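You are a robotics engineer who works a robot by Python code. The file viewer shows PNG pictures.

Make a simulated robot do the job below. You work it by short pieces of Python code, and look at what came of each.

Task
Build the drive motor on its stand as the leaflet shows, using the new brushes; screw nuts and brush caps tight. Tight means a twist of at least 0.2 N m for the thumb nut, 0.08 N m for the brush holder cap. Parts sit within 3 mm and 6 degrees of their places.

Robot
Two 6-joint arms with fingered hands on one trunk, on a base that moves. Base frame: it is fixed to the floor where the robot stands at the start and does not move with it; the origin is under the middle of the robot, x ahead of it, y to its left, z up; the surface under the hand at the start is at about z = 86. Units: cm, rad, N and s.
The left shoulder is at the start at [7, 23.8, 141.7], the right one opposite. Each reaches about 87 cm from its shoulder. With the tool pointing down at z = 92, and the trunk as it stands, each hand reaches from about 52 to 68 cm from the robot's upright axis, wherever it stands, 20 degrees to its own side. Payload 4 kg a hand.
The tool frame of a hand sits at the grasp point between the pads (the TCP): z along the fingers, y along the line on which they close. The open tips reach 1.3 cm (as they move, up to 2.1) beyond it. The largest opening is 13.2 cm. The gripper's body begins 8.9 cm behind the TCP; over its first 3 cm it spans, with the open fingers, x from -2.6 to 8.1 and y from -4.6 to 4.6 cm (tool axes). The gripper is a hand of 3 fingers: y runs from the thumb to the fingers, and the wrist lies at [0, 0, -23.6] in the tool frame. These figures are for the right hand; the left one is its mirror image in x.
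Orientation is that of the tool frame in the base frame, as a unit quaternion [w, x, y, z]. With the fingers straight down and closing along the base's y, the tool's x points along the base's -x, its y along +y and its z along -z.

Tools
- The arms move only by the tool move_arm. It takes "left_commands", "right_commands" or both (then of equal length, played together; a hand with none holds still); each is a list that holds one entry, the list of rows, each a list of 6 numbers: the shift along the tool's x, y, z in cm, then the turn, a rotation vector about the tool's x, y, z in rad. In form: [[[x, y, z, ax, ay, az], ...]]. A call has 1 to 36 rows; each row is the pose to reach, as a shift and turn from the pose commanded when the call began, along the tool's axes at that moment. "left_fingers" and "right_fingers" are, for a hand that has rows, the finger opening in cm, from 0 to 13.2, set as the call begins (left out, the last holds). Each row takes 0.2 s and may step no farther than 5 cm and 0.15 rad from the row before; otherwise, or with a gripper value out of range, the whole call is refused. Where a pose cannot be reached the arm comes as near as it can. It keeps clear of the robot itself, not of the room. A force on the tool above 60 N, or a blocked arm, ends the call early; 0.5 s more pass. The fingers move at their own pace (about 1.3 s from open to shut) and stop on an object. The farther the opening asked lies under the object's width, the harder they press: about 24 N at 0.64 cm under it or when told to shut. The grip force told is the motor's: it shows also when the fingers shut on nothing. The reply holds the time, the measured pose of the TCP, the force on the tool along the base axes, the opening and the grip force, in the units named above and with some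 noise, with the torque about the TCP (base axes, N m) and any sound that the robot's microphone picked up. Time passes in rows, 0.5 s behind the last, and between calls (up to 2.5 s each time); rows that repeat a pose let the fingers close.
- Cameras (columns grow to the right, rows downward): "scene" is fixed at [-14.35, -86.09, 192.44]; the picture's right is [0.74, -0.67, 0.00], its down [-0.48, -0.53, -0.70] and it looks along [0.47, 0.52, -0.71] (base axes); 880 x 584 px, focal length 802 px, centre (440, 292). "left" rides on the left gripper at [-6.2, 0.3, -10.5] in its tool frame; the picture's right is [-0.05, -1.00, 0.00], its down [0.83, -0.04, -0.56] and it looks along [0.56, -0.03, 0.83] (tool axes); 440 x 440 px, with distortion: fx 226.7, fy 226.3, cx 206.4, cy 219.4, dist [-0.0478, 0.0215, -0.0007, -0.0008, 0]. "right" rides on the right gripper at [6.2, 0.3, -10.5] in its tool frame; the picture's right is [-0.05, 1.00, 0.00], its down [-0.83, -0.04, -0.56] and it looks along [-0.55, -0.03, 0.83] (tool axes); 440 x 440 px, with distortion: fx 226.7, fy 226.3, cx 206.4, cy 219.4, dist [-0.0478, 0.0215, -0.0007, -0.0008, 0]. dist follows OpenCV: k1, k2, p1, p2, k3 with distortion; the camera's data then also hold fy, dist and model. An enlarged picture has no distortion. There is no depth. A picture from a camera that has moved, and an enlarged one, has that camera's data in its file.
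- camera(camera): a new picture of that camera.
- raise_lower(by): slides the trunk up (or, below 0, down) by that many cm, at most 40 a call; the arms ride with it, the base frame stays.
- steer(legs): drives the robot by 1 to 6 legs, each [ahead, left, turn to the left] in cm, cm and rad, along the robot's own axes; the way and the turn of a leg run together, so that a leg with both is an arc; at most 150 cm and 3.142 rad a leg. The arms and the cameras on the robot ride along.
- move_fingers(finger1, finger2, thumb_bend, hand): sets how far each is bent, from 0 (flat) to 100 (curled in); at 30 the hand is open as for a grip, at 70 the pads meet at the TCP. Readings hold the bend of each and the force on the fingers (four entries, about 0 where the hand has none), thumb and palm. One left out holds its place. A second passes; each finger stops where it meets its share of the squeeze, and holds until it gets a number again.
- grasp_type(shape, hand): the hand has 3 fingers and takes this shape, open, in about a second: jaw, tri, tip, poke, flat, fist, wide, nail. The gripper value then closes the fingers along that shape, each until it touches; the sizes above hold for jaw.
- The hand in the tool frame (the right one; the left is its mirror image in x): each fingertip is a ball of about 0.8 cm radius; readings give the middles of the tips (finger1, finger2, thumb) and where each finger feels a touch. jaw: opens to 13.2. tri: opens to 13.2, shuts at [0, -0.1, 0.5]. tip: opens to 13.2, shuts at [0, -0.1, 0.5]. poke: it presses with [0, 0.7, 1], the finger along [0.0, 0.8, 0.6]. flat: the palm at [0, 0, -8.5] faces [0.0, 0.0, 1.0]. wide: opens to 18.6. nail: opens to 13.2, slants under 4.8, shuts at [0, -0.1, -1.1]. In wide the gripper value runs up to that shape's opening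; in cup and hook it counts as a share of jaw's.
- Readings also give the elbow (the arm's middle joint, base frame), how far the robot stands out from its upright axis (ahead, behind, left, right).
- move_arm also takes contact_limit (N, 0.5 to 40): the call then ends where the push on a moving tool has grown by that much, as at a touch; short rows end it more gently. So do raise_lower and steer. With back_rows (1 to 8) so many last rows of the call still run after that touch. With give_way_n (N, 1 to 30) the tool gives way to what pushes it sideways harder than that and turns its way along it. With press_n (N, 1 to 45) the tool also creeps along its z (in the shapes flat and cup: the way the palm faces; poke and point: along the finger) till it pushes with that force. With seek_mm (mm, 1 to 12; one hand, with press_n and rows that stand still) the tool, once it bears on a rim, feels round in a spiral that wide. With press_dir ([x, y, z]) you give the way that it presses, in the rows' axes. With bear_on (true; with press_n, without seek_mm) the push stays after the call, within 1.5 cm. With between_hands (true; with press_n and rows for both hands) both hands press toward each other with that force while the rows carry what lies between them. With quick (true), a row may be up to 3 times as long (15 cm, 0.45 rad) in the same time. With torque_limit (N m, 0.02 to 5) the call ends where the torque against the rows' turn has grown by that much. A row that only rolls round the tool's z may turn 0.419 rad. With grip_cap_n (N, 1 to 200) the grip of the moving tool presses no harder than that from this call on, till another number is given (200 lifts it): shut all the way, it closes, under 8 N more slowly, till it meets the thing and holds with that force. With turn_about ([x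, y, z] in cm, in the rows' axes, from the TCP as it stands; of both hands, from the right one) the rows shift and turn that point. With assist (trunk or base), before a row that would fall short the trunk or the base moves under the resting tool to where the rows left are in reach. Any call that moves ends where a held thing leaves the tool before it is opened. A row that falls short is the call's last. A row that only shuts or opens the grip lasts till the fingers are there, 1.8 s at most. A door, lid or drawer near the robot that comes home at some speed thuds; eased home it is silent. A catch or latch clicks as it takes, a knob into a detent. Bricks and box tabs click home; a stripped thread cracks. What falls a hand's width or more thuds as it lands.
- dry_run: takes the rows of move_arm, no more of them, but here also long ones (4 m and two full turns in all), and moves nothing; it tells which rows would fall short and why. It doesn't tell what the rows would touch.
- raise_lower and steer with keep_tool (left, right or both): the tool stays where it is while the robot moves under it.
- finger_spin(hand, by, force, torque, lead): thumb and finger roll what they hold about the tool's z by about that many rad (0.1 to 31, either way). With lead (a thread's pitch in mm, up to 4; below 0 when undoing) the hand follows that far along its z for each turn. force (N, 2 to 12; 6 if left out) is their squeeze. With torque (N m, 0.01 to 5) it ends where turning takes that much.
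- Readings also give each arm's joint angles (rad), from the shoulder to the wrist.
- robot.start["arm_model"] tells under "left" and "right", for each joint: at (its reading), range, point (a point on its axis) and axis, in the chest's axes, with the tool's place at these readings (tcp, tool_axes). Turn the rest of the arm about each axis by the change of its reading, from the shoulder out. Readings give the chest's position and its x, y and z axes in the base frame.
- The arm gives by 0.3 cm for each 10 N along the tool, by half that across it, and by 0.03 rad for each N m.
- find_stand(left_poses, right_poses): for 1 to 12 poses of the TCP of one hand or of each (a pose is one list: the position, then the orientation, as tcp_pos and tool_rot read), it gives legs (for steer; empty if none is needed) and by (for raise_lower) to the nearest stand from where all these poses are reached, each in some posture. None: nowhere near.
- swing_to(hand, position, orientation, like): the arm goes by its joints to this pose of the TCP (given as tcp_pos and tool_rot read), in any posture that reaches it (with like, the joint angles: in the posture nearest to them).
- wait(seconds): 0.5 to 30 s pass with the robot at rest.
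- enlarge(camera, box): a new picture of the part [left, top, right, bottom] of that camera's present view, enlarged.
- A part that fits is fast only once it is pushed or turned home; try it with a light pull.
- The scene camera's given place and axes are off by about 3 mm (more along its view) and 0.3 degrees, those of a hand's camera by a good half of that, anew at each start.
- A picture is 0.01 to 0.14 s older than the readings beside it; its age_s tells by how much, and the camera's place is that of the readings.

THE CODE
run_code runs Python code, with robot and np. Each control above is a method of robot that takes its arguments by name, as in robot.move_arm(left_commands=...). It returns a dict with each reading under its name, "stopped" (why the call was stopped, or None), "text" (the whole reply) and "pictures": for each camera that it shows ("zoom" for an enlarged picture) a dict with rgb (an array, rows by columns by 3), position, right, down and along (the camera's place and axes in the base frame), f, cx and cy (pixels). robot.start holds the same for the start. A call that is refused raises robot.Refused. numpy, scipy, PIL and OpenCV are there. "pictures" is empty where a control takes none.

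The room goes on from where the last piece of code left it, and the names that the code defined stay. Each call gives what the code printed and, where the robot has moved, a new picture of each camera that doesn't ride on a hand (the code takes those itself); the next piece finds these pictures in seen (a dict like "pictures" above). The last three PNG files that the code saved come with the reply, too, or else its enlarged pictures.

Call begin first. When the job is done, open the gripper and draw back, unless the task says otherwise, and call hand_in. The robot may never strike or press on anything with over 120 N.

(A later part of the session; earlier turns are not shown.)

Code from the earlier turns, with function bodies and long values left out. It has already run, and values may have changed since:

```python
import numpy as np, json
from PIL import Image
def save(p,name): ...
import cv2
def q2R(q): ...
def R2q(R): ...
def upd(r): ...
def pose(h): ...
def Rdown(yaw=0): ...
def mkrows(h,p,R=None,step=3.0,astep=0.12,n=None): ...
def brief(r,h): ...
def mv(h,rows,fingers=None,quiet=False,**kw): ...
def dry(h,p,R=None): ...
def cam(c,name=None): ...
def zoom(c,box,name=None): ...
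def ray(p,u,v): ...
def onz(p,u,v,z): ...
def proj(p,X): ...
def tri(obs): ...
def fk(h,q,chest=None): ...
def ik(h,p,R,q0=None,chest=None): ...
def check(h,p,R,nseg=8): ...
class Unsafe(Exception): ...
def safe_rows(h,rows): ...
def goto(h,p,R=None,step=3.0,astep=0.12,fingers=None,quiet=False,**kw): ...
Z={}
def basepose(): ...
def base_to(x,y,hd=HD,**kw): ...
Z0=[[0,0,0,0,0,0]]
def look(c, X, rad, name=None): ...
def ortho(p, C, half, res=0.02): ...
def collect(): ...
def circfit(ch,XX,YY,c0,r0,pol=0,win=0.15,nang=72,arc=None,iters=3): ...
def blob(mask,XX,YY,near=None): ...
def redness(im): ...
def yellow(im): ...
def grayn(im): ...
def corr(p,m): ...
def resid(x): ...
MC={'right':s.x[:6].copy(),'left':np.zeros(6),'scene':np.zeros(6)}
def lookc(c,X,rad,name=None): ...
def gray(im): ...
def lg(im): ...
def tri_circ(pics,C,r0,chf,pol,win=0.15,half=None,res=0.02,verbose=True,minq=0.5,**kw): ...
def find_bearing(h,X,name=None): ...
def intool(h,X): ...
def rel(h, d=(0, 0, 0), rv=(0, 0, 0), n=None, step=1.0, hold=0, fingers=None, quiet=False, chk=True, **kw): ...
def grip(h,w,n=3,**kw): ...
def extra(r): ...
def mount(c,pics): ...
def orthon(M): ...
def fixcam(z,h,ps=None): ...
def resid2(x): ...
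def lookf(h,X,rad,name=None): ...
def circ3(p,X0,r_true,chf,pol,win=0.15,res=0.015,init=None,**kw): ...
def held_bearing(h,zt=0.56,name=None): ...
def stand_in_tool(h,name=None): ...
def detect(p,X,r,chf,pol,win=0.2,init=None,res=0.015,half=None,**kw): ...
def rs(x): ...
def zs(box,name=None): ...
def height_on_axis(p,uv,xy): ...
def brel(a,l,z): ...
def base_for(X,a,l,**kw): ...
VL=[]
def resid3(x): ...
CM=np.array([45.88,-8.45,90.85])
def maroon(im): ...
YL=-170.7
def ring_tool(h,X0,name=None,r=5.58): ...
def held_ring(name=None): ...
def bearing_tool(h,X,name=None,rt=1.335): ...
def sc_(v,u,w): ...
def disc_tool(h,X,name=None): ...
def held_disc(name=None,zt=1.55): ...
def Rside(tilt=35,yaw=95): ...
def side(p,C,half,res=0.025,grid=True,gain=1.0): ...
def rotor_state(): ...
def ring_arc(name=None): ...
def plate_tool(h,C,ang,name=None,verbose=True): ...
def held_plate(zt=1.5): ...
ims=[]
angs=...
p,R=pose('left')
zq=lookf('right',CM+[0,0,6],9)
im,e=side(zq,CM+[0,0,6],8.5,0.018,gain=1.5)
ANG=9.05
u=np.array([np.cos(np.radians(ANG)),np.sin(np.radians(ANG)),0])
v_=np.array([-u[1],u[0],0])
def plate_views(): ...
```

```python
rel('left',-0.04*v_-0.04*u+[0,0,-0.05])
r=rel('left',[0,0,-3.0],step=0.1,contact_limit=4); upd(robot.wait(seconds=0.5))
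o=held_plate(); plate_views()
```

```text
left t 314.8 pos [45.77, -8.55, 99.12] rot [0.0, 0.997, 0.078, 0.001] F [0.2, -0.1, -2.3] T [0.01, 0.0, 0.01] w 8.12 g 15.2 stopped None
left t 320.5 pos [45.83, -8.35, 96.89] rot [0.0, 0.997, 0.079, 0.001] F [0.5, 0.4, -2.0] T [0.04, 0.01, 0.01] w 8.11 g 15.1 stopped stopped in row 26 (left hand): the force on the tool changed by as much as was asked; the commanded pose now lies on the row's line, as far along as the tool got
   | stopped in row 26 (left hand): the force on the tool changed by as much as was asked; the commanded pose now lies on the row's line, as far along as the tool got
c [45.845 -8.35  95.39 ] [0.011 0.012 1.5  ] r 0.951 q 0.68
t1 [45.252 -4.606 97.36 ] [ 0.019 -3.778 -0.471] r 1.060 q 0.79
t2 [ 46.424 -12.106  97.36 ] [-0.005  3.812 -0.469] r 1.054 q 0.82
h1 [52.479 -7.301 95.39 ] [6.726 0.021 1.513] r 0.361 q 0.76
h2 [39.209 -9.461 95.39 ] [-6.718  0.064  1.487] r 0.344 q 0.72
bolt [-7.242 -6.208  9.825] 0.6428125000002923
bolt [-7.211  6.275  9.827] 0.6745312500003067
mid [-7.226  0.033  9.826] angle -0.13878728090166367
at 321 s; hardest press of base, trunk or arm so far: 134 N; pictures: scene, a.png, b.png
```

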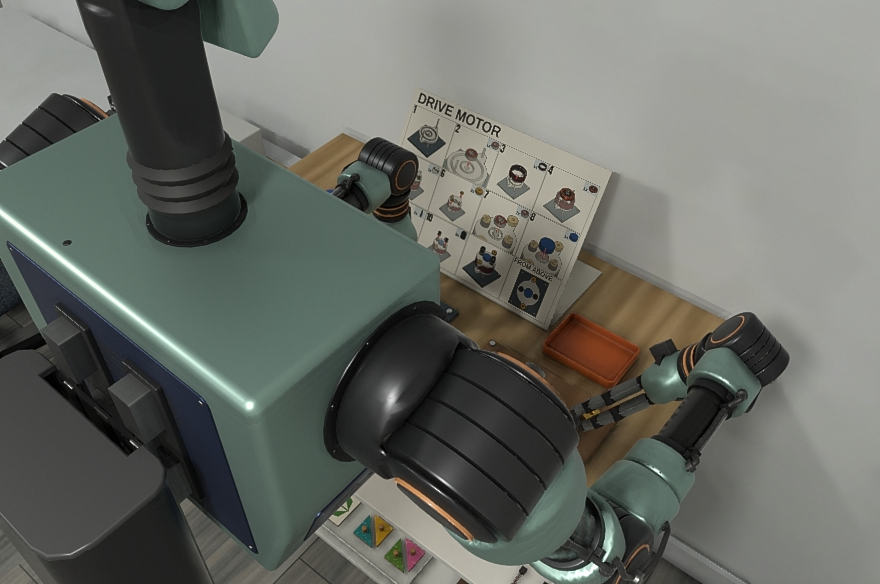

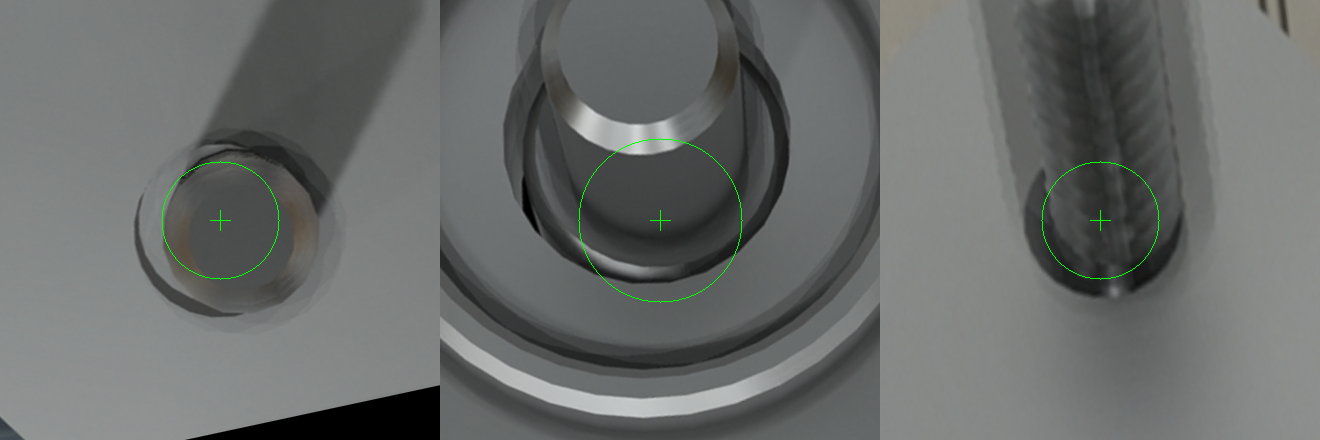

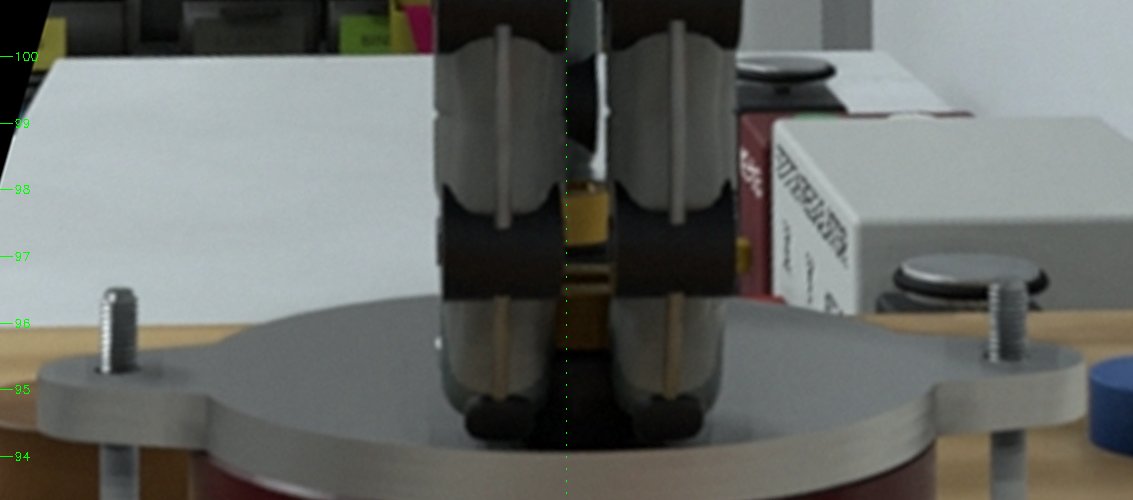

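```python
rel('left',-0.06*v_+0.02*u)
r=mv('left',Z0*8,press_n=6)
grip('left',12,n=4)
rel('left',[0,0,6],step=0.8)
upd(robot.wait(seconds=0.5))
PT=np.array([CM[0],CM[1],95.2])
o=plate_tool('left',PT,ANG)
z=lookf('left',PT,9); Image.fromarray(ortho(z,PT,8.5,0.02)[0]).save('a.png')
zq=lookf('right',CM+[0,0,4],9); im,e=side(zq,CM+[0,0,4],8.5,0.015,gain=1.5); Image.fromarray(im[250:1000]).save('b.png')
```

```text
left t 321.6 pos [45.85, -8.37, 96.89] rot [0.0, 0.997, 0.079, 0.001] F [0.5, -0.3, -2.9] T [0.0, 0.06, -0.01] w 8.07 g 15.0 stopped None
left t 323.4 pos [45.87, -8.4, 96.84] rot [0.004, 0.997, 0.079, 0.001] F [0.3, -1.7, 2.4] T [-0.16, -0.02, -0.02] w 8.1 g 15.2 stopped None
left t 326.4 pos [45.78, -8.4, 96.87] rot [0.005, 0.997, 0.079, 0.001] F [-0.2, 0.4, -0.4] T [0.01, -0.02, 0.01] w 11.84 g 0.0 stopped None
   tips [[-1.2, 6.79, 0.53], [1.17, 6.79, 0.49], [-0.03, -6.9, 0.4]] ff [0.1, 0.1, 0.0, 0.0, 0.1, 0.0]
left t 328.5 pos [45.93, -8.58, 102.51] rot [0.001, 0.997, 0.079, -0.003] F [0.0, -0.4, 0.5] T [0.02, 0.01, 0.0] w 11.84 g 0.2 stopped None
c [45.929 -8.486 95.2  ] [ 0.074 -0.071  7.36 ] r 0.944 q 0.71
t1 [45.342 -4.715 97.17 ] [ 0.076 -3.885  5.384] r 1.069 q 1.00
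t2 [ 46.549 -12.276  97.17 ] [0.077 3.772 5.395] r 1.068 q 0.99
h1 [52.565 -7.513 95.2  ] [6.78  0.013 7.319] r 0.266 q 0.64
h2 [39.28  -9.584 95.2  ] [-6.665 -0.034  7.401] r 0.358 q 0.82
at 329 s; hardest press of base, trunk or arm so far: 134 N; pictures: scene, a.png, b.png
```

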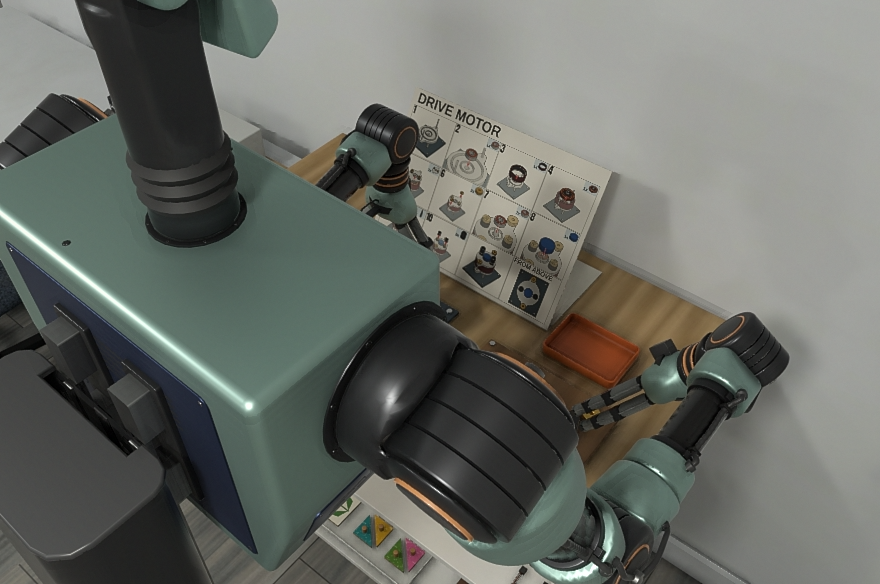

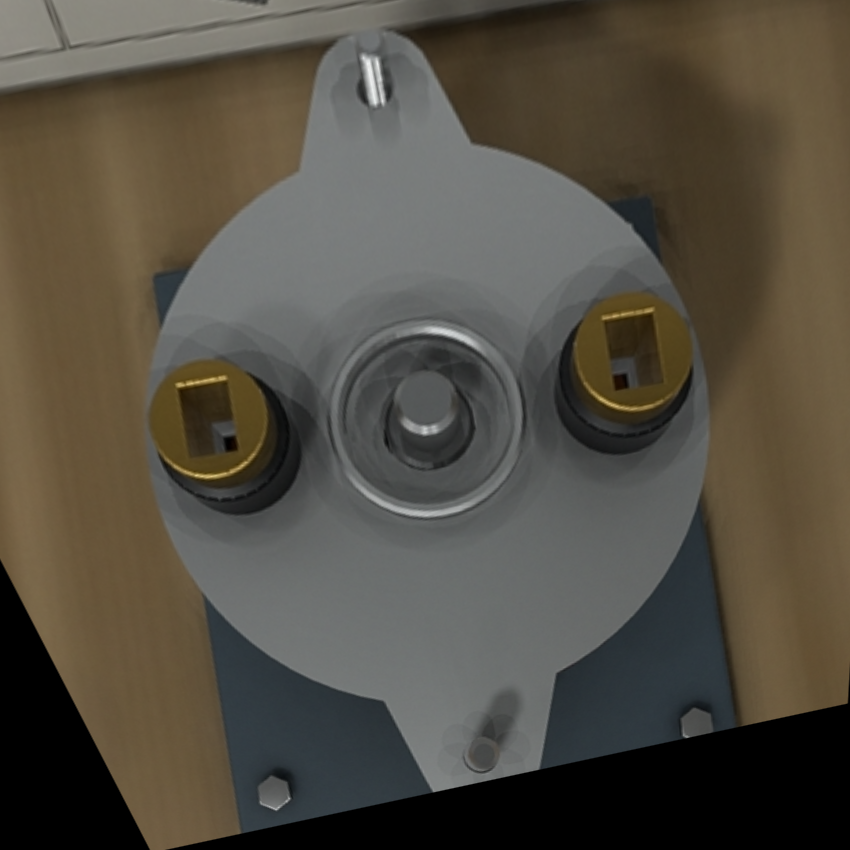

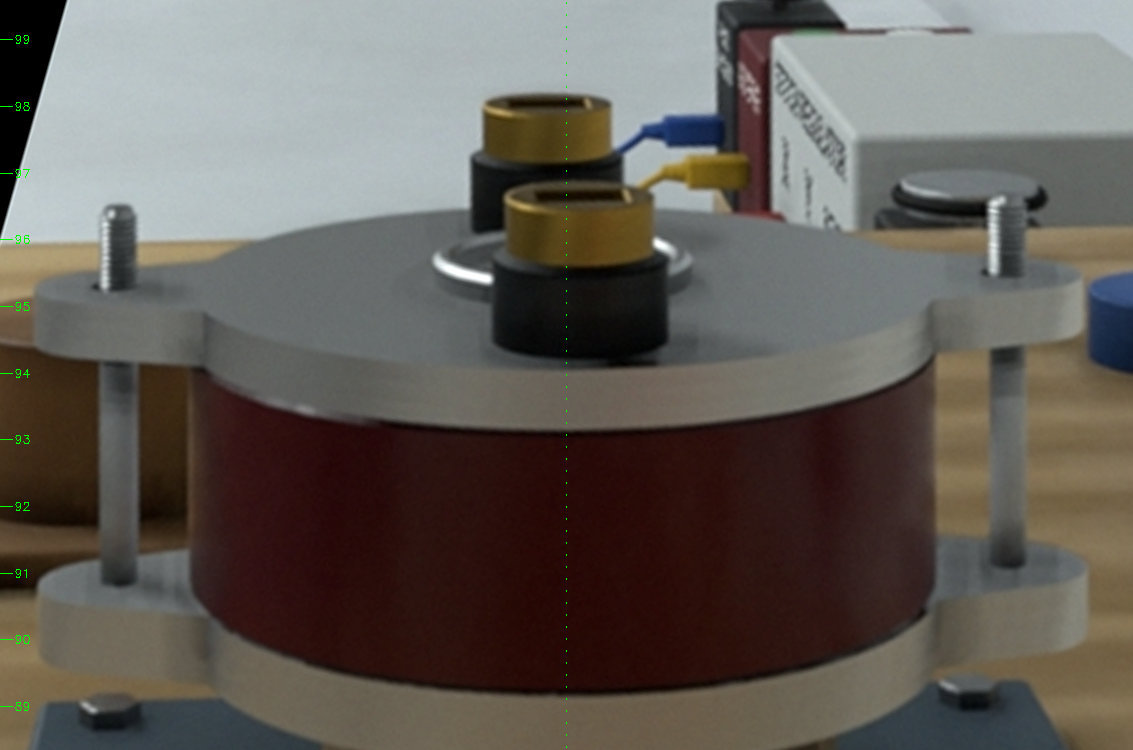

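```python
PT=np.array([CM[0],CM[1],95.3])
goto('left',brel(53,27,106),Rdown(-50),astep=0.14,fingers=13.2,quiet=True)
goto('right',brel(50,-32,104),Rdown(9),step=2.5,quiet=True)
LS=Rside(-35,85)
print(check('left',brel(52,16,106),LS)[-1])
goto('left',brel(52,27,106),Rdown(40),astep=0.14,quiet=True)
goto('left',brel(52,16,106),LS,step=2.5)
N1=np.array([51.5,-39.75,88.2]); N2=onz(corr(Z['nuts'],MC['scene']),556,194,88.4)
K1=onz(corr(Z['nuts'],MC['scene']),410,226,90); K2=onz(corr(Z['nuts'],MC['scene']),350,427,90); print(N2,K1,K2)
base_for([51,-43,0],51,-29)
VN=[]
for P,yaw in [([51,-43,97],9),([51,-43,97],75),([51,-43,97],-60),([50,-43,97],-120),([49,-43,97],-171)]:
    goto('right',P,Rdown(yaw),astep=0.14,quiet=True); upd(robot.wait(seconds=0.5))
    VN.append({k:lookf('right',X,2.6) for k,X in dict(n1=N1,n2=N2,k1=K1,k2=K2).items()})
ims=[np.hstack([ortho(v[k],X,2.2,0.02)[0] if v[k] else np.zeros((220,220,3),np.uint8) for v in VN]) for k,X in dict(n1=N1,n2=N2,k1=K1,k2=K2).items()]
Image.fromarray(np.clip(1.6*np.vstack(ims),0,255).astype(np.uint8)).save('a.png')
```

```text
(array([ 0.371,  0.151,  0.   ,  1.443,  0.777, -1.781,  3.002]), 0.8038353740756012)
Traceback (most recent call last):
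  File "code60", line 8, in <module>
    goto('left',brel(52,16,106),LS,step=2.5)
    ~~~~^^^^^^^^^^^^^^^^^^^^^^^^^^^^^^^^^^^^
  File "code5", line 18, in goto
    safe_rows(h,rows[:36])
    ~~~~~~~~~^^^^^^^^^^^^^
  File "code5", line 10, in safe_rows
    if 'every row is in reach' not in r['text']: raise Unsafe(r['text'])
                                                 ^^^^^^^^^^^^^^^^^^^^^^^
Unsafe: left hand would fall short: row 9 (row 9: joint 6 at its end (1 is at the shoulder); short by 0.4 cm and 0.035 rad; another posture of the arm reaches the last pose; with assist the robot looks for a place from which the rows are in reach)
left fingertips at the last pose, as now bent (base frame): [[39.5, -18.9, 103.8], [39.3, -20.9, 105.2], [54.1, -20.5, 106.7]]
at 338 s; hardest press of base, trunk or arm so far: 134 N; pictures: scene
```

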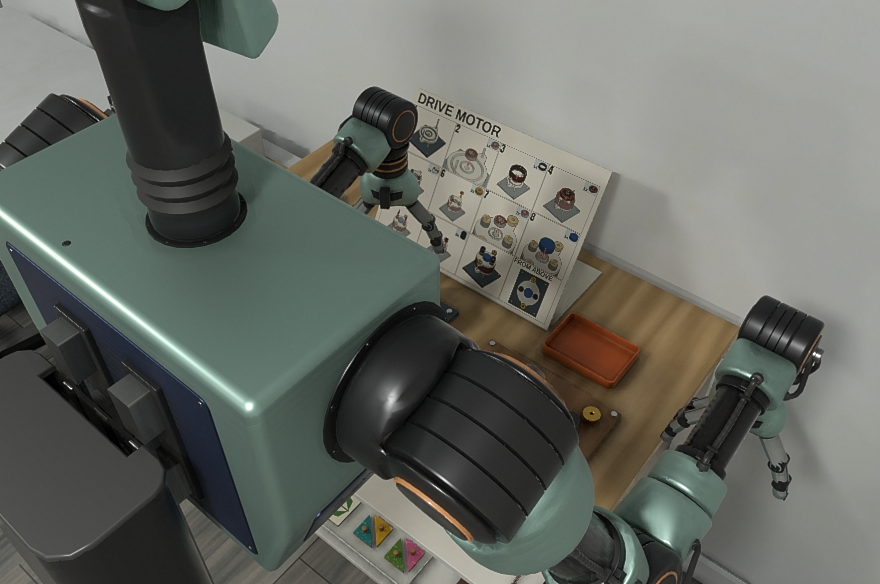

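```python
LS=Rside(-35,76)
goto('left',brel(52,16,106),LS,step=2.5)
N1=np.array([51.5,-39.75,88.2]); N2=onz(corr(Z['nuts'],MC['scene']),556,194,88.4)
K1=onz(corr(Z['nuts'],MC['scene']),410,226,90); K2=onz(corr(Z['nuts'],MC['scene']),350,427,90); print(N2,K1,K2)
base_for([51,-43,0],51,-29)
VN=[]
for P,yaw in [([51,-43,97],9),([51,-43,97],70),([51,-43,97],-60),([50,-43,97],-120),([49,-43,97],-171)]:
    goto('right',P,Rdown(yaw),astep=0.14,quiet=True); upd(robot.wait(seconds=0.5))
    VN.append({k:lookf('right',X,2.6) for k,X in dict(n1=N1,n2=N2,k1=K1,k2=K2).items()})
ims=[np.hstack([ortho(v[k],X,2.2,0.02)[0] if v[k] else np.zeros((220,220,3),np.uint8) for v in VN]) for k,X in dict(n1=N1,n2=N2,k1=K1,k2=K2).items()]
Image.fromarray(np.clip(1.6*np.vstack(ims),0,255).astype(np.uint8)).save('a.png')
```

```text
left t 340.3 pos [46.72, -19.96, 105.98] rot [-0.146, -0.588, 0.75, -0.265] F [0.4, -0.1, 1.1] T [-0.02, -0.01, -0.01] w 12.94 g 0.1 stopped None
[ 54.735 -45.955  88.4  ] [ 50.547 -44.931  90.   ] [ 45.519 -47.608  90.   ]
base [ -3.85  -22.77    0.141] [-4.55, -22.65, 0.14] stopped None L [45.52, 0.51, 106.0] R [50.26, -47.54, 103.99]
at 356 s; hardest press of base, trunk or arm so far: 134 N; pictures: scene, a.png
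```

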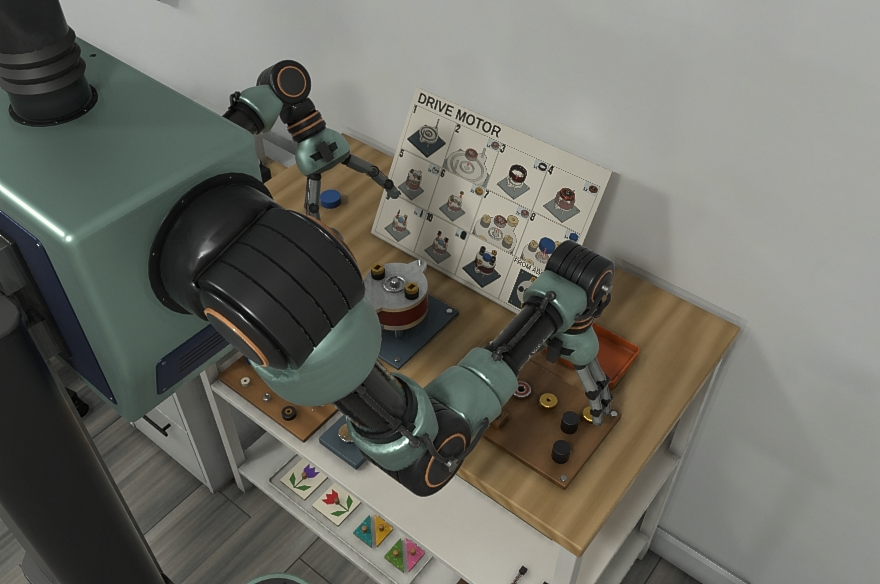

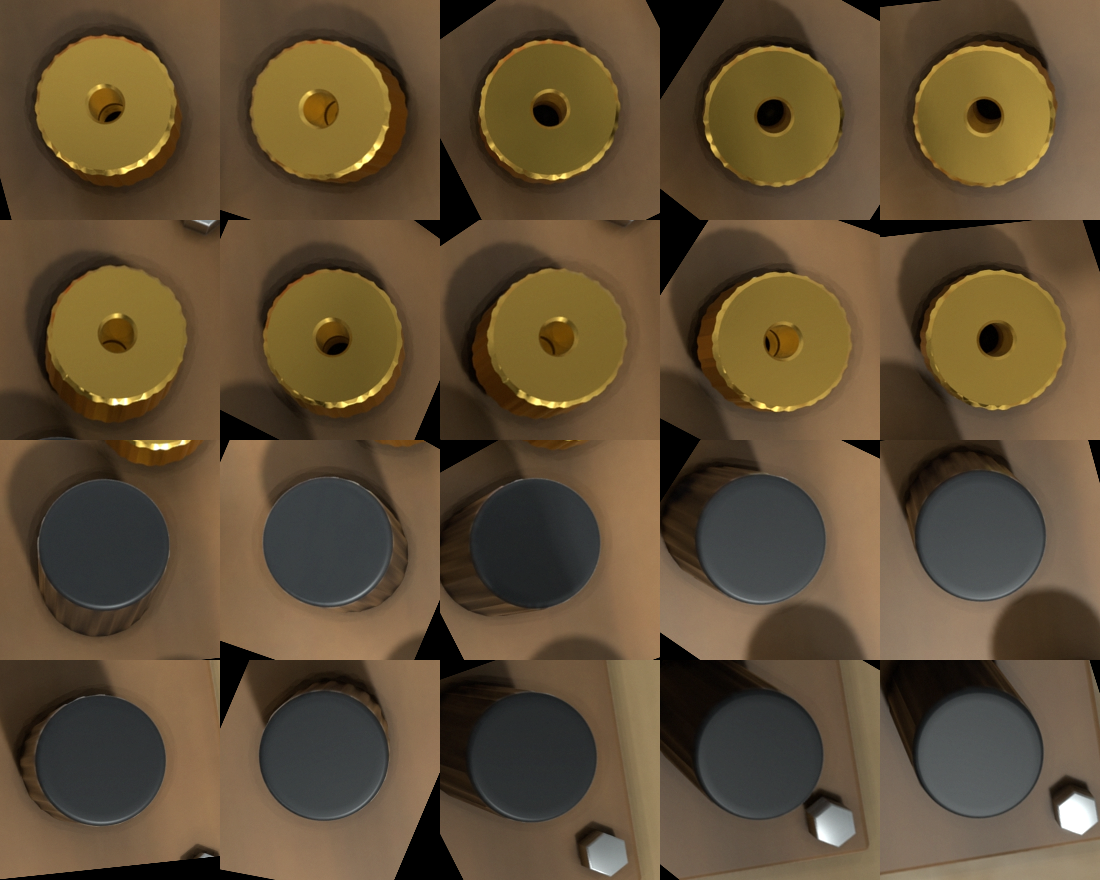

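```python
def brass(im): im=im.astype(float); return (im[...,1]-im[...,2])/(im.sum(2)+10)+0.5*(im[...,1]-0.6*im[...,0])/(im.sum(2)+10)
N1,r=tri_circ([v['n1'] for v in VN],N1+[0,0.05,0.2],1.4,brass,-1,0.25,res=0.012,minq=0.3)
N2,r=tri_circ([v['n2'] for v in VN],N2+[-0.1,-0.1,0],1.4,brass,-1,0.25,res=0.012,minq=0.3)
K1,r=tri_circ([v['k1'] for v in VN],K1+[0.15,0.15,0],1.3,grayn,-1,0.25,res=0.012,minq=0.3,verbose=False)
K2,r=tri_circ([v['k2'] for v in VN],K2+[0.25,0.2,0],1.3,grayn,-1,0.25,res=0.012,minq=0.3,verbose=False)
zq=lookf('left',[51,-43,88.5],9); im,e=side(zq,[51,-43,88.5],8,0.016,gain=1.5); Image.fromarray(im[250:800]).save('b.png')
```

```text
(array([ 51.518, -39.712]), np.float64(1.4197617350128444), 0.8732394366197183)
   (array([ 51.475, -39.66 ]), np.float64(1.4154784833510532), 0.9436619718309859)
   (array([ 51.464, -39.719]), np.float64(1.409429244104765), 0.9436619718309859)
   (array([ 51.397, -39.799]), np.float64(1.4055012817499029), 0.9305555555555556)
   (array([ 51.425, -39.661]), np.float64(1.4182893206444076), 0.9027777777777778)
circle [ 51.443 -39.732  88.583] r 1.400 [0.023, 0.015, 0.034, 0.056, 0.051]
   (array([ 54.62 , -46.091]), np.float64(1.418269105579642), 0.8169014084507042)
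   (array([ 54.556, -46.01 ]), np.float64(1.4074858165768918), 0.9253731343283582)
   (array([ 54.557, -46.079]), np.float64(1.410425854300572), 0.7777777777777778)
   (array([ 54.493, -46.177]), np.float64(1.410093873805526), 0.9166666666666666)
   (array([ 54.538, -46.061]), np.float64(1.4139076850217507), 0.9130434782608695)
circle [ 54.51  -46.045  88.584] r 1.398 [0.028, 0.014, 0.044, 0.057, 0.04]
circle [ 50.742 -44.816  89.684] r 1.331 [0.017, 0.013, 0.052, 0.057, 0.022]
circle [ 45.736 -47.471  89.701] r 1.328 [0.017, 0.035, 0.062, 0.055, 0.013]
at 356 s; hardest press of base, trunk or arm so far: 134 N; pictures: b.png
```

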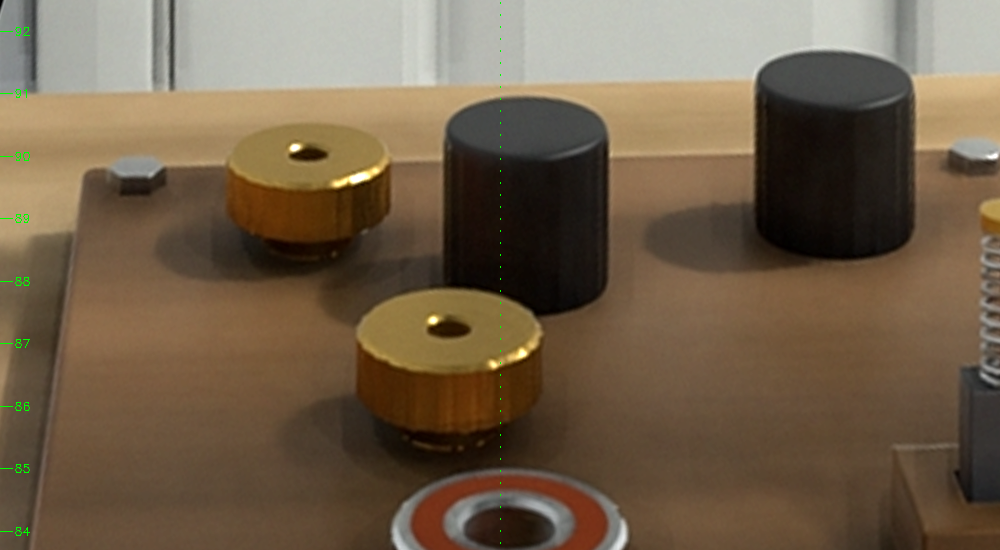

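```python
N1[2]=88.62; N2[2]=88.62
def nut_tool(X,name=None,h='right'):
    z=lookf(h,X,2.4,name); c,c3,r,q=circ3(z,X,1.40,brass,-1,0.25,res=0.012)
    c_,c3_,r_,q_=circ3(z,c,0.385,lg,0,0.06,res=0.006)
    print('nut',c,intool(h,c),'by size',intool(h,c3),'r %.3f q %.2f'%(r,q),'hole',intool(h,c_),'%.3f %.2f'%(r_,q_)); return intool(h,c),intool(h,c3)
def servo(h,meas,GT,tol=0.07,n=4,dz=0.0):
    for i in range(n):
        a,b=meas(); d=(a+b)/2-GT
        if np.hypot(*d[:2])<tol: break
        p,R=pose(h); rel(h,R@np.array([d[0],d[1],0])*0.75+[0,0,dz],quiet=True)
    return a,b
goto('right',[51,-41,96],Rdown(-90),astep=0.14,quiet=True)
upd(robot.grasp_type(shape='tip',hand='right')); grip('right',4.0,n=6)
GT=np.array([0,0.16,0])
goto('right',N1-Rdown(-90)@GT+[0,0,2.2],Rdown(-90),step=1.0)
servo('right',lambda:nut_tool(N1),GT)
r=rel('right',[0,0,-1.7],step=0.25,contact_limit=2)
a,b=servo('right',lambda:nut_tool(N1),GT)
r=rel('right',[0,0,-0.8],step=0.08,contact_limit=2); print(r.get('right_touch'))
nut_tool(N1,'a.png')
```

```text
right t 362.4 pos [50.99, -41.0, 95.78] rot [0.001, 0.708, 0.706, 0.002] F [0.3, -0.2, -0.1] T [-0.02, 0.0, 0.01] w 4.16 g 0.1 stopped None
   tips [[1.14, 2.8, 0.47], [-1.16, 2.81, 0.47], [0.06, -2.84, 0.37]] ff [0.1, 0.0, 0.0, 0.1, 0.1, 0.0]
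right t 364.1 pos [51.39, -39.7, 90.86] rot [0.0, 0.709, 0.706, 0.0] F [0.1, 0.0, -0.2] T [-0.01, 0.03, -0.02] w 4.16 g 0.1 stopped None
nut [ 51.514 -39.659  88.62 ] [0.041 0.124 2.24 ] by size [-0.065  0.122  2.462] r 1.376 q 0.96 hole [0.039 0.125 2.24 ] 0.346 0.83
right t 365.8 pos [51.37, -39.76, 89.23] rot [0.0, 0.709, 0.706, 0.0] F [-0.7, -0.3, 0.0] T [0.0, 0.01, -0.02] w 4.16 g 0.1 stopped None
nut [ 51.497 -39.561  88.62 ] [0.199 0.126 0.61 ] by size [0.051 0.123 0.888] r 1.366 q 0.91 hole [0.192 0.115 0.61 ] 0.347 0.86
nut [ 51.516 -39.561  88.62 ] [0.08  0.235 0.68 ] by size [-0.008  0.236  0.841] r 1.380 q 0.91 hole [0.069 0.223 0.68 ] 0.349 0.89
nut [ 51.63  -39.472  88.62 ] [0.078 0.11  0.64 ] by size [-0.039  0.108  0.856] r 1.373 q 0.89 hole [0.07 0.1  0.64] 0.348 0.85
right t 369.1 pos [51.44, -39.58, 88.61] rot [0.001, 0.708, 0.706, 0.001] F [-0.1, -0.1, 3.0] T [0.0, -0.04, -0.03] w 3.89 g 0.0 stopped stopped in row 10 (right hand): the force on the tool changed by as much as was asked; the commanded pose now lies on the row's line, as far along as the tool got
   | stopped in row 10 (right hand): the force on the tool changed by as much as was asked; the commanded pose now lies on the row's line, as far along as the tool got
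[[1.18, 2.73, 1.49], [-1.18, 2.83, 1.49], [0.08, -3.25, 1.5]]
nut [ 51.547 -39.468  88.62 ] [ 0.112  0.107 -0.01 ] by size [-0.078  0.103  0.321] r 1.357 q 0.92 hole [ 0.101  0.11  -0.01 ] 0.340 0.99
at 369 s; hardest press of base, trunk or arm so far: 134 N; pictures: scene, a.png
```

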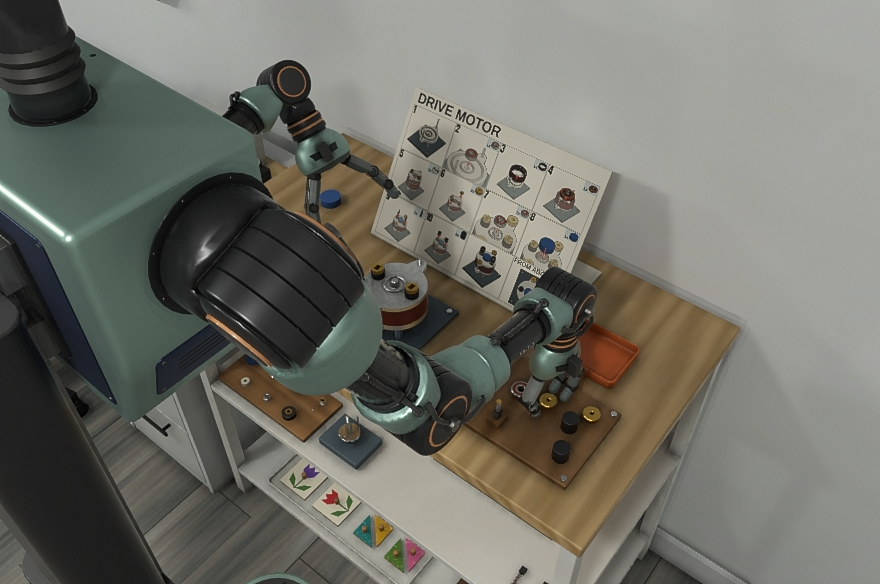

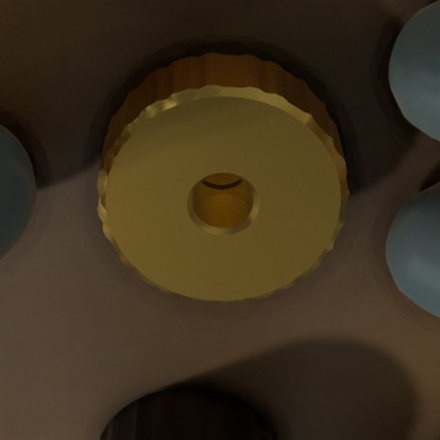

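```python
rel('right',[0,0,0.15])
r=grip('right',0,n=4,grip_cap_n=10); print(r.get('right_touch'))
r=rel('right',[0,0,4],step=0.5); print(r['right_fingertips'],r['right_finger forces'],r.get('right_touch'))
def held_nut(name=None,zt=0.1):
    p,R=pose('right'); return nut_tool(p+R@np.array([0,0.15,zt]),name)
held_nut('a.png')
p,R=pose('right'); zq=lookf('left',p,5); im,e=side(zq,p,3.5,0.01,gain=1.5); Image.fromarray(im).save('b.png')
```

```text
right t 369.7 pos [51.44, -39.53, 88.72] rot [0.0, 0.708, 0.706, 0.0] F [0.0, 0.7, -0.1] T [-0.02, -0.01, -0.01] w 3.89 g 0.1 stopped None
right t 371.6 pos [51.43, -39.47, 88.79] rot [0.0, 0.708, 0.706, 0.0] F [-0.4, 0.7, 0.5] T [0.01, -0.01, 0.01] w 1.58 g 8.3 stopped None
   tips [[1.15, 1.74, 0.53], [-1.14, 1.78, 0.62], [0.05, -1.72, 0.46]] ff [3.6, 5.1, 0.0, 0.0, 8.5, 0.0]
[[0.81, 1.19, 0.48], [-0.99, 1.21, 0.6], [0.04, -1.08, 0.43]]
right t 373.7 pos [51.34, -39.54, 92.79] rot [0.0, 0.708, 0.706, 0.0] F [0.3, 0.0, 0.3] T [0.01, -0.03, 0.01] w 1.61 g 7.6 stopped None
[[1.15, 1.74, 0.53], [-1.14, 1.78, 0.62], [0.02, -1.68, 0.4]] [3.7, 5.5, 0.0, 0.1, 9.0, 0.1] [[0.71, 1.25, 0.49], [-0.84, 1.32, 0.59], [-0.01, -1.06, 0.54]]
nut [ 51.568 -39.557  92.69 ] [-0.016  0.228  0.1  ] by size [-0.203  0.228  0.422] r 1.359 q 0.57 hole [-0.035  0.231  0.1  ] 0.375 0.86
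at 374 s; hardest press of base, trunk or arm so far: 134 N; pictures: scene, a.png, b.png
```

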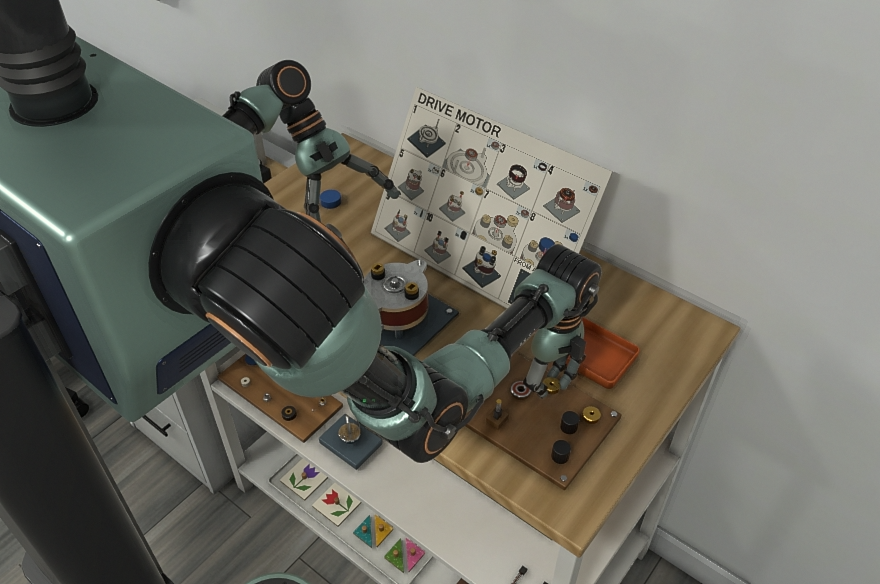

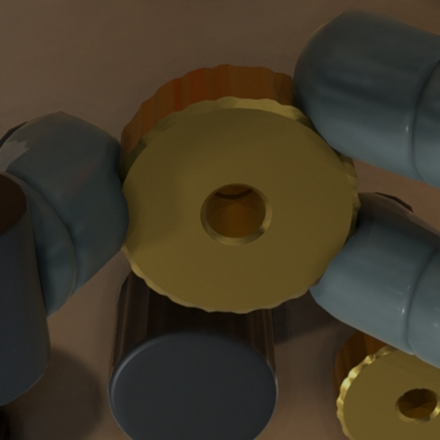

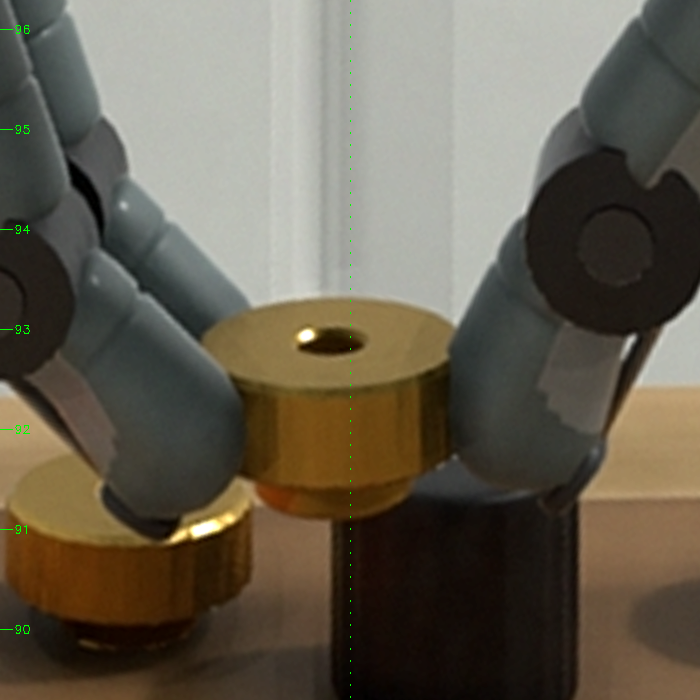

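```python
NC=np.array([-0.05,0.23,0])
goto('right',[50,-40,102],Rdown(9),step=1.5,astep=0.1,quiet=True)
base_for(CM,52,-27)
ST1=CM-6.7*u; ST1[2]=96.53; ST2=CM+6.7*u; ST2[2]=96.53
goto('right',ST1-Rdown(9)@NC+[0,0,5.0],Rdown(9),step=1.0); upd(robot.wait(seconds=0.5))
def towers(h='right',verbose=True):
    out=[]
    for sg in (1,-1):
        X=PT+sg*3.8*v_+[0,0,1.97]; z=lookf(h,X,2.0)
        try:
            c,c3,r,q=circ3(z,X,1.055,yellow,-1,0.3,res=0.01); out.append((c,r,q))
            if verbose: print('tower',c,intool(h,c),'%.3f %.2f'%(r,q))
        except Exception as e: print('tower not seen')
    return out
towers()
z=lookf('right',ST1,3.5,'a.png')
zq=lookf('left',ST1+[0,0,2],6); im,e=side(zq,ST1+[0,0,2],4.5,0.012,gain=1.4); Image.fromarray(im).save('b.png'); print(e)
```

```text
base [-9.68  10.08   0.134] [-9.81, 10.14, 0.134] stopped None L [39.74, 32.93, 105.95] R [44.13, -7.4, 102.13]
right t 381.9 pos [39.21, -9.92, 101.43] rot [-0.001, -0.078, 0.997, -0.002] F [0.2, 0.2, -0.4] T [-0.02, -0.03, -0.03] w 1.58 g 8.0 stopped None
tower [45.122 -4.737 97.27 ] [-6.645  4.227  4.077] 1.046 0.73
tower [ 46.34  -12.131  97.27 ] [-6.698 -3.266  4.119] 1.045 0.88
[-1.    0.02  0.  ]
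at 382 s; hardest press of base, trunk or arm so far: 134 N; pictures: scene, a.png, b.png
```

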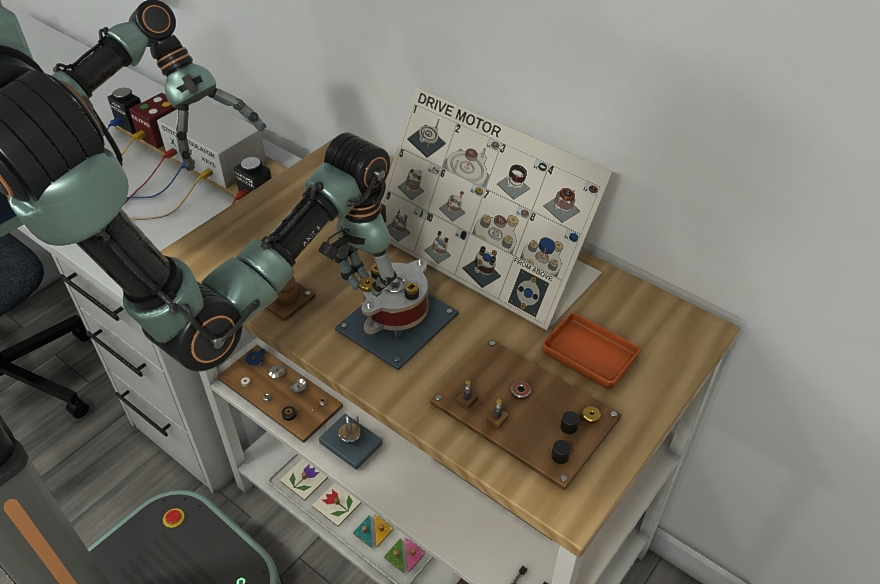

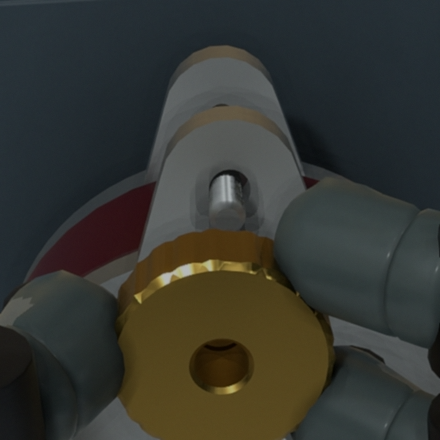

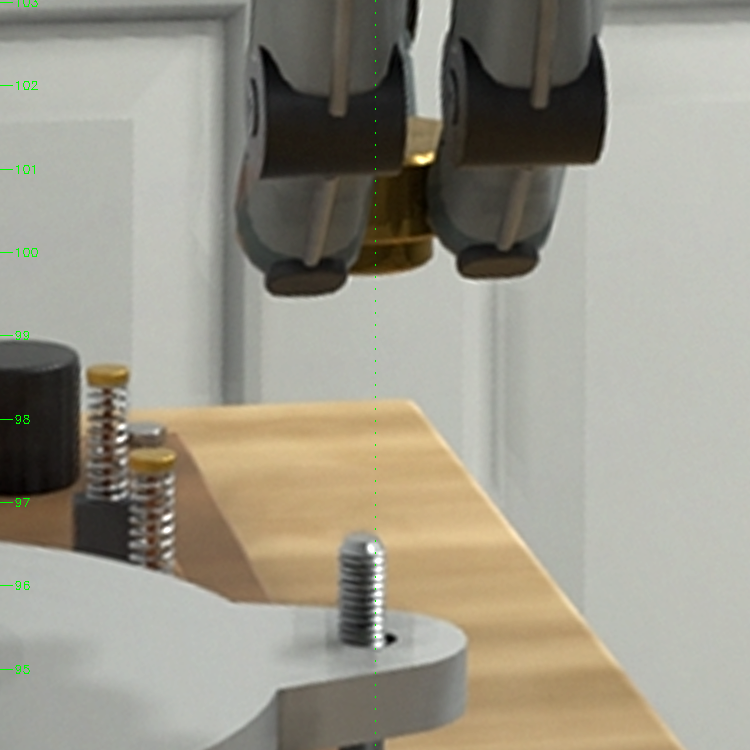

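```python
sp=onz(z,227,213,96.55); tw=towers(verbose=False); tm=(tw[0][0]+tw[1][0])/2
print('stud',sp,intool('right',sp),'offset from towers',sp-tm, (sp-tm)@u,(sp-tm)@v_)
OFF1=sp-tm
def stud_tool(OFF):
    tw=towers(verbose=False); good=[(t,sg) for t,sg in zip(tw,(1,-1)) if t[2]>0.6 and abs(t[1]-1.05)<0.04]
    tm=np.mean([t[0]-sg*3.8*v_ for t,sg in good],0); a=intool('right',tm+OFF); print('stud in tool',a,[(round(t[1],3),round(t[2],2)) for t in tw]); return a,a
a,b=stud_tool(OFF1); p,R=pose('right'); d=a-NC
rel('right',R@np.array([d[0],d[1],0])+[0,0,-2.8],step=0.5)
servo('right',lambda:stud_tool(OFF1),NC,tol=0.05)
held_nut()
zq=lookf('left',ST1+[0,0,1],5); im,e=side(zq,ST1+[0,0,1],3,0.008,gain=1.4); Image.fromarray(im).save('b.png')
zs([345,270,395,320],'c.png'); z=lookf('right',ST1,3.5,'a.png')
```

```text
stud [39.163 -9.567 96.55 ] [-0.01   0.387  4.848] offset from towers [-6.562 -1.137 -0.72 ] -6.659545639516978 -0.0902310535002459
stud in tool [-0.024  0.375  4.848] [(np.float64(1.031), 0.63), (np.float64(1.043), 0.83)]
right t 383.9 pos [39.11, -9.89, 98.68] rot [-0.002, -0.078, 0.997, -0.002] F [-0.5, 0.3, -0.8] T [0.0, -0.02, 0.01] w 1.58 g 8.0 stopped None
stud in tool [-0.168  0.35   2.128] [(np.float64(1.042), 0.76), (np.float64(1.046), 0.82)]
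stud in tool [-0.001  0.216  2.099] [(np.float64(1.04), 0.76), (np.float64(1.038), 0.77)]
stud in tool [0.006 0.203 2.109] [(np.float64(1.043), 0.81), (np.float64(1.04), 0.77)]
stud in tool [-0.02   0.188  2.089] [(np.float64(1.044), 0.85), (np.float64(1.042), 0.8)]
nut [39.163 -9.561 98.509] [0.027 0.196 0.1  ] by size [-0.261  0.194  0.599] r 1.337 q 0.74 hole [0.014 0.191 0.1  ] 0.338 0.83
at 385 s; hardest press of base, trunk or arm so far: 134 N; pictures: scene, b.png, c.png, a.png
```

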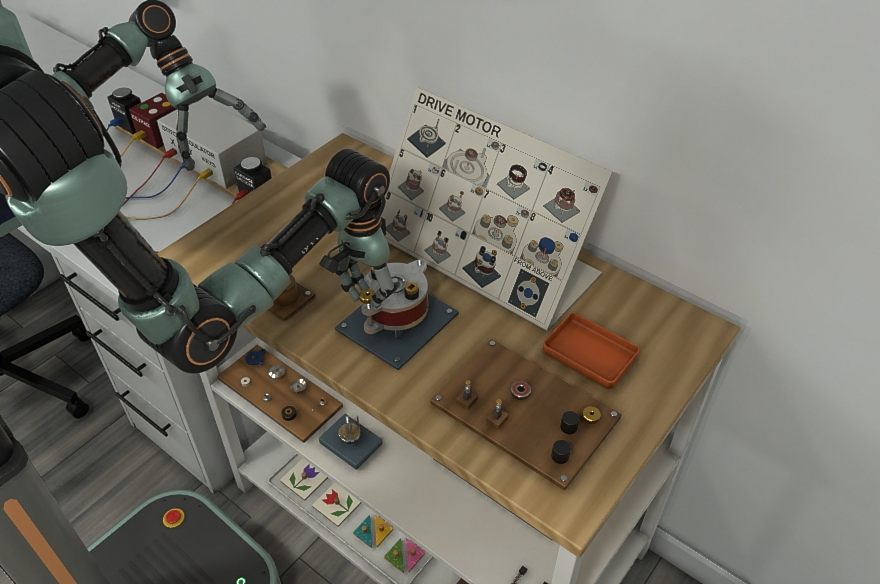

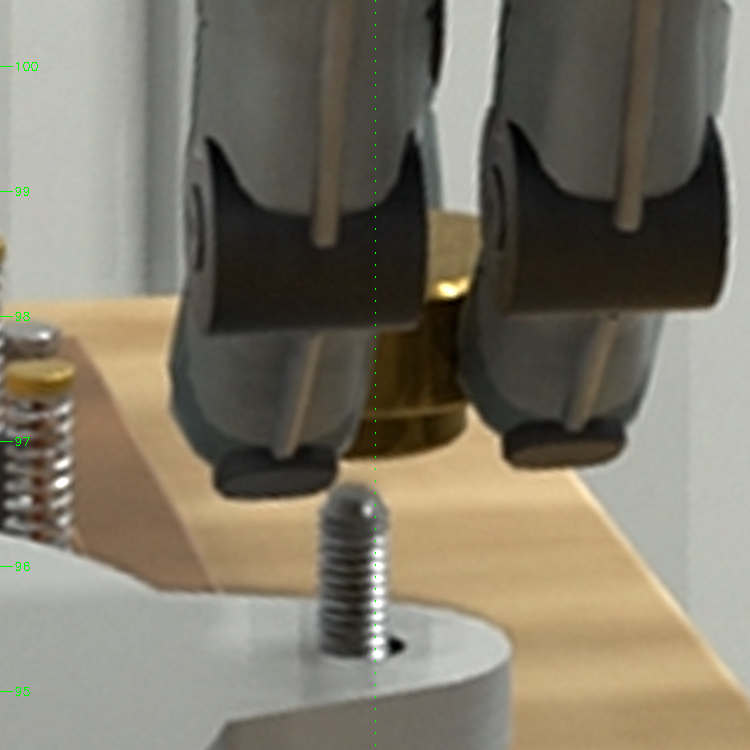

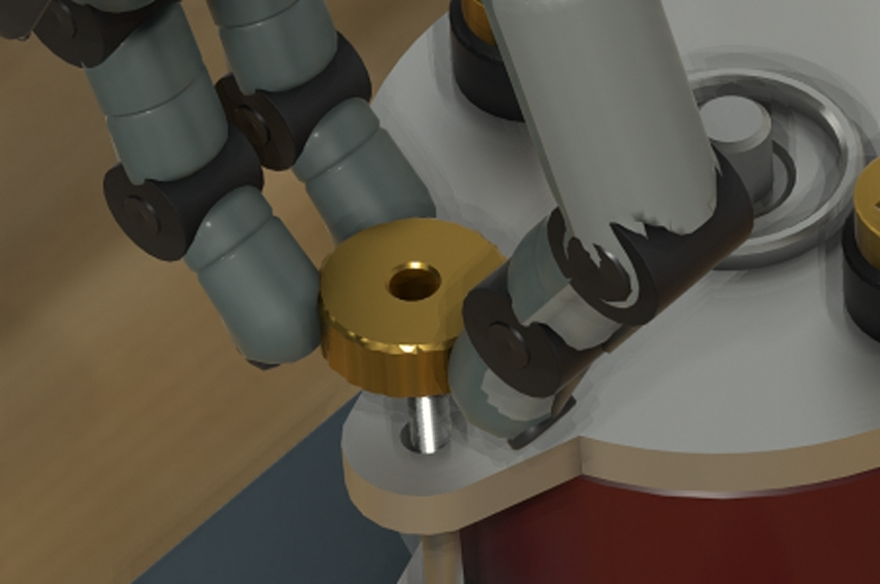

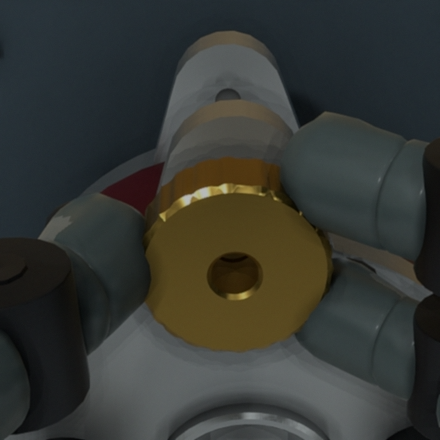

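```python
rel('right',[0.09,0,-0.1]); stud_tool(OFF1)
r=rel('right',[0,0,-1.6],step=0.08,contact_limit=2); print(r.get('right_touch'))
stud_tool(OFF1); held_nut()
def viewnut(X):
    zq=lookf('left',X+[0,0,0.5],5); im,e=side(zq,X+[0,0,0.5],3,0.008,gain=1.4); Image.fromarray(im).save('b.png')
    uv=proj(corr(Z['full'],MC['scene']),X); zs([uv[0]-25,uv[1]-27,uv[0]+25,uv[1]+23],'c.png'); lookf('right',X,3.0,'a.png')
viewnut(ST1)
```

```text
right t 385.9 pos [39.26, -9.79, 98.58] rot [-0.001, -0.078, 0.997, -0.001] F [0.3, 0.1, -0.4] T [0.03, -0.01, -0.01] w 1.58 g 7.5 stopped None
stud in tool [-0.08   0.223  2.029] [(np.float64(1.048), 0.79), (np.float64(1.045), 0.8)]
right t 389.8 pos [39.21, -9.82, 97.27] rot [-0.001, -0.078, 0.997, -0.001] F [1.7, -0.5, -0.7] T [0.05, -0.01, 0.0] w 1.56 g 8.4 stopped stopped in row 17 (right hand): the force on the tool changed by as much as was asked; the commanded pose now lies on the row's line, as far along as the tool got
   | stopped in row 17 (right hand): the force on the tool changed by as much as was asked; the commanded pose now lies on the row's line, as far along as the tool got
[[0.81, 1.22, 0.48], [-0.92, 1.31, 0.58], [0.0, -1.08, 0.49]]
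stud in tool [0.141 0.177 0.72 ] [(np.float64(1.028), 0.75), (np.float64(1.027), 0.76)]
nut [39.167 -9.647 97.17 ] [0.016 0.178 0.1  ] by size [-0.221  0.176  0.51 ] r 1.348 q 0.68 hole [-0.055  0.184  0.1  ] 0.381 0.99
at 390 s; hardest press of base, trunk or arm so far: 134 N; pictures: scene, b.png, c.png, a.png
```

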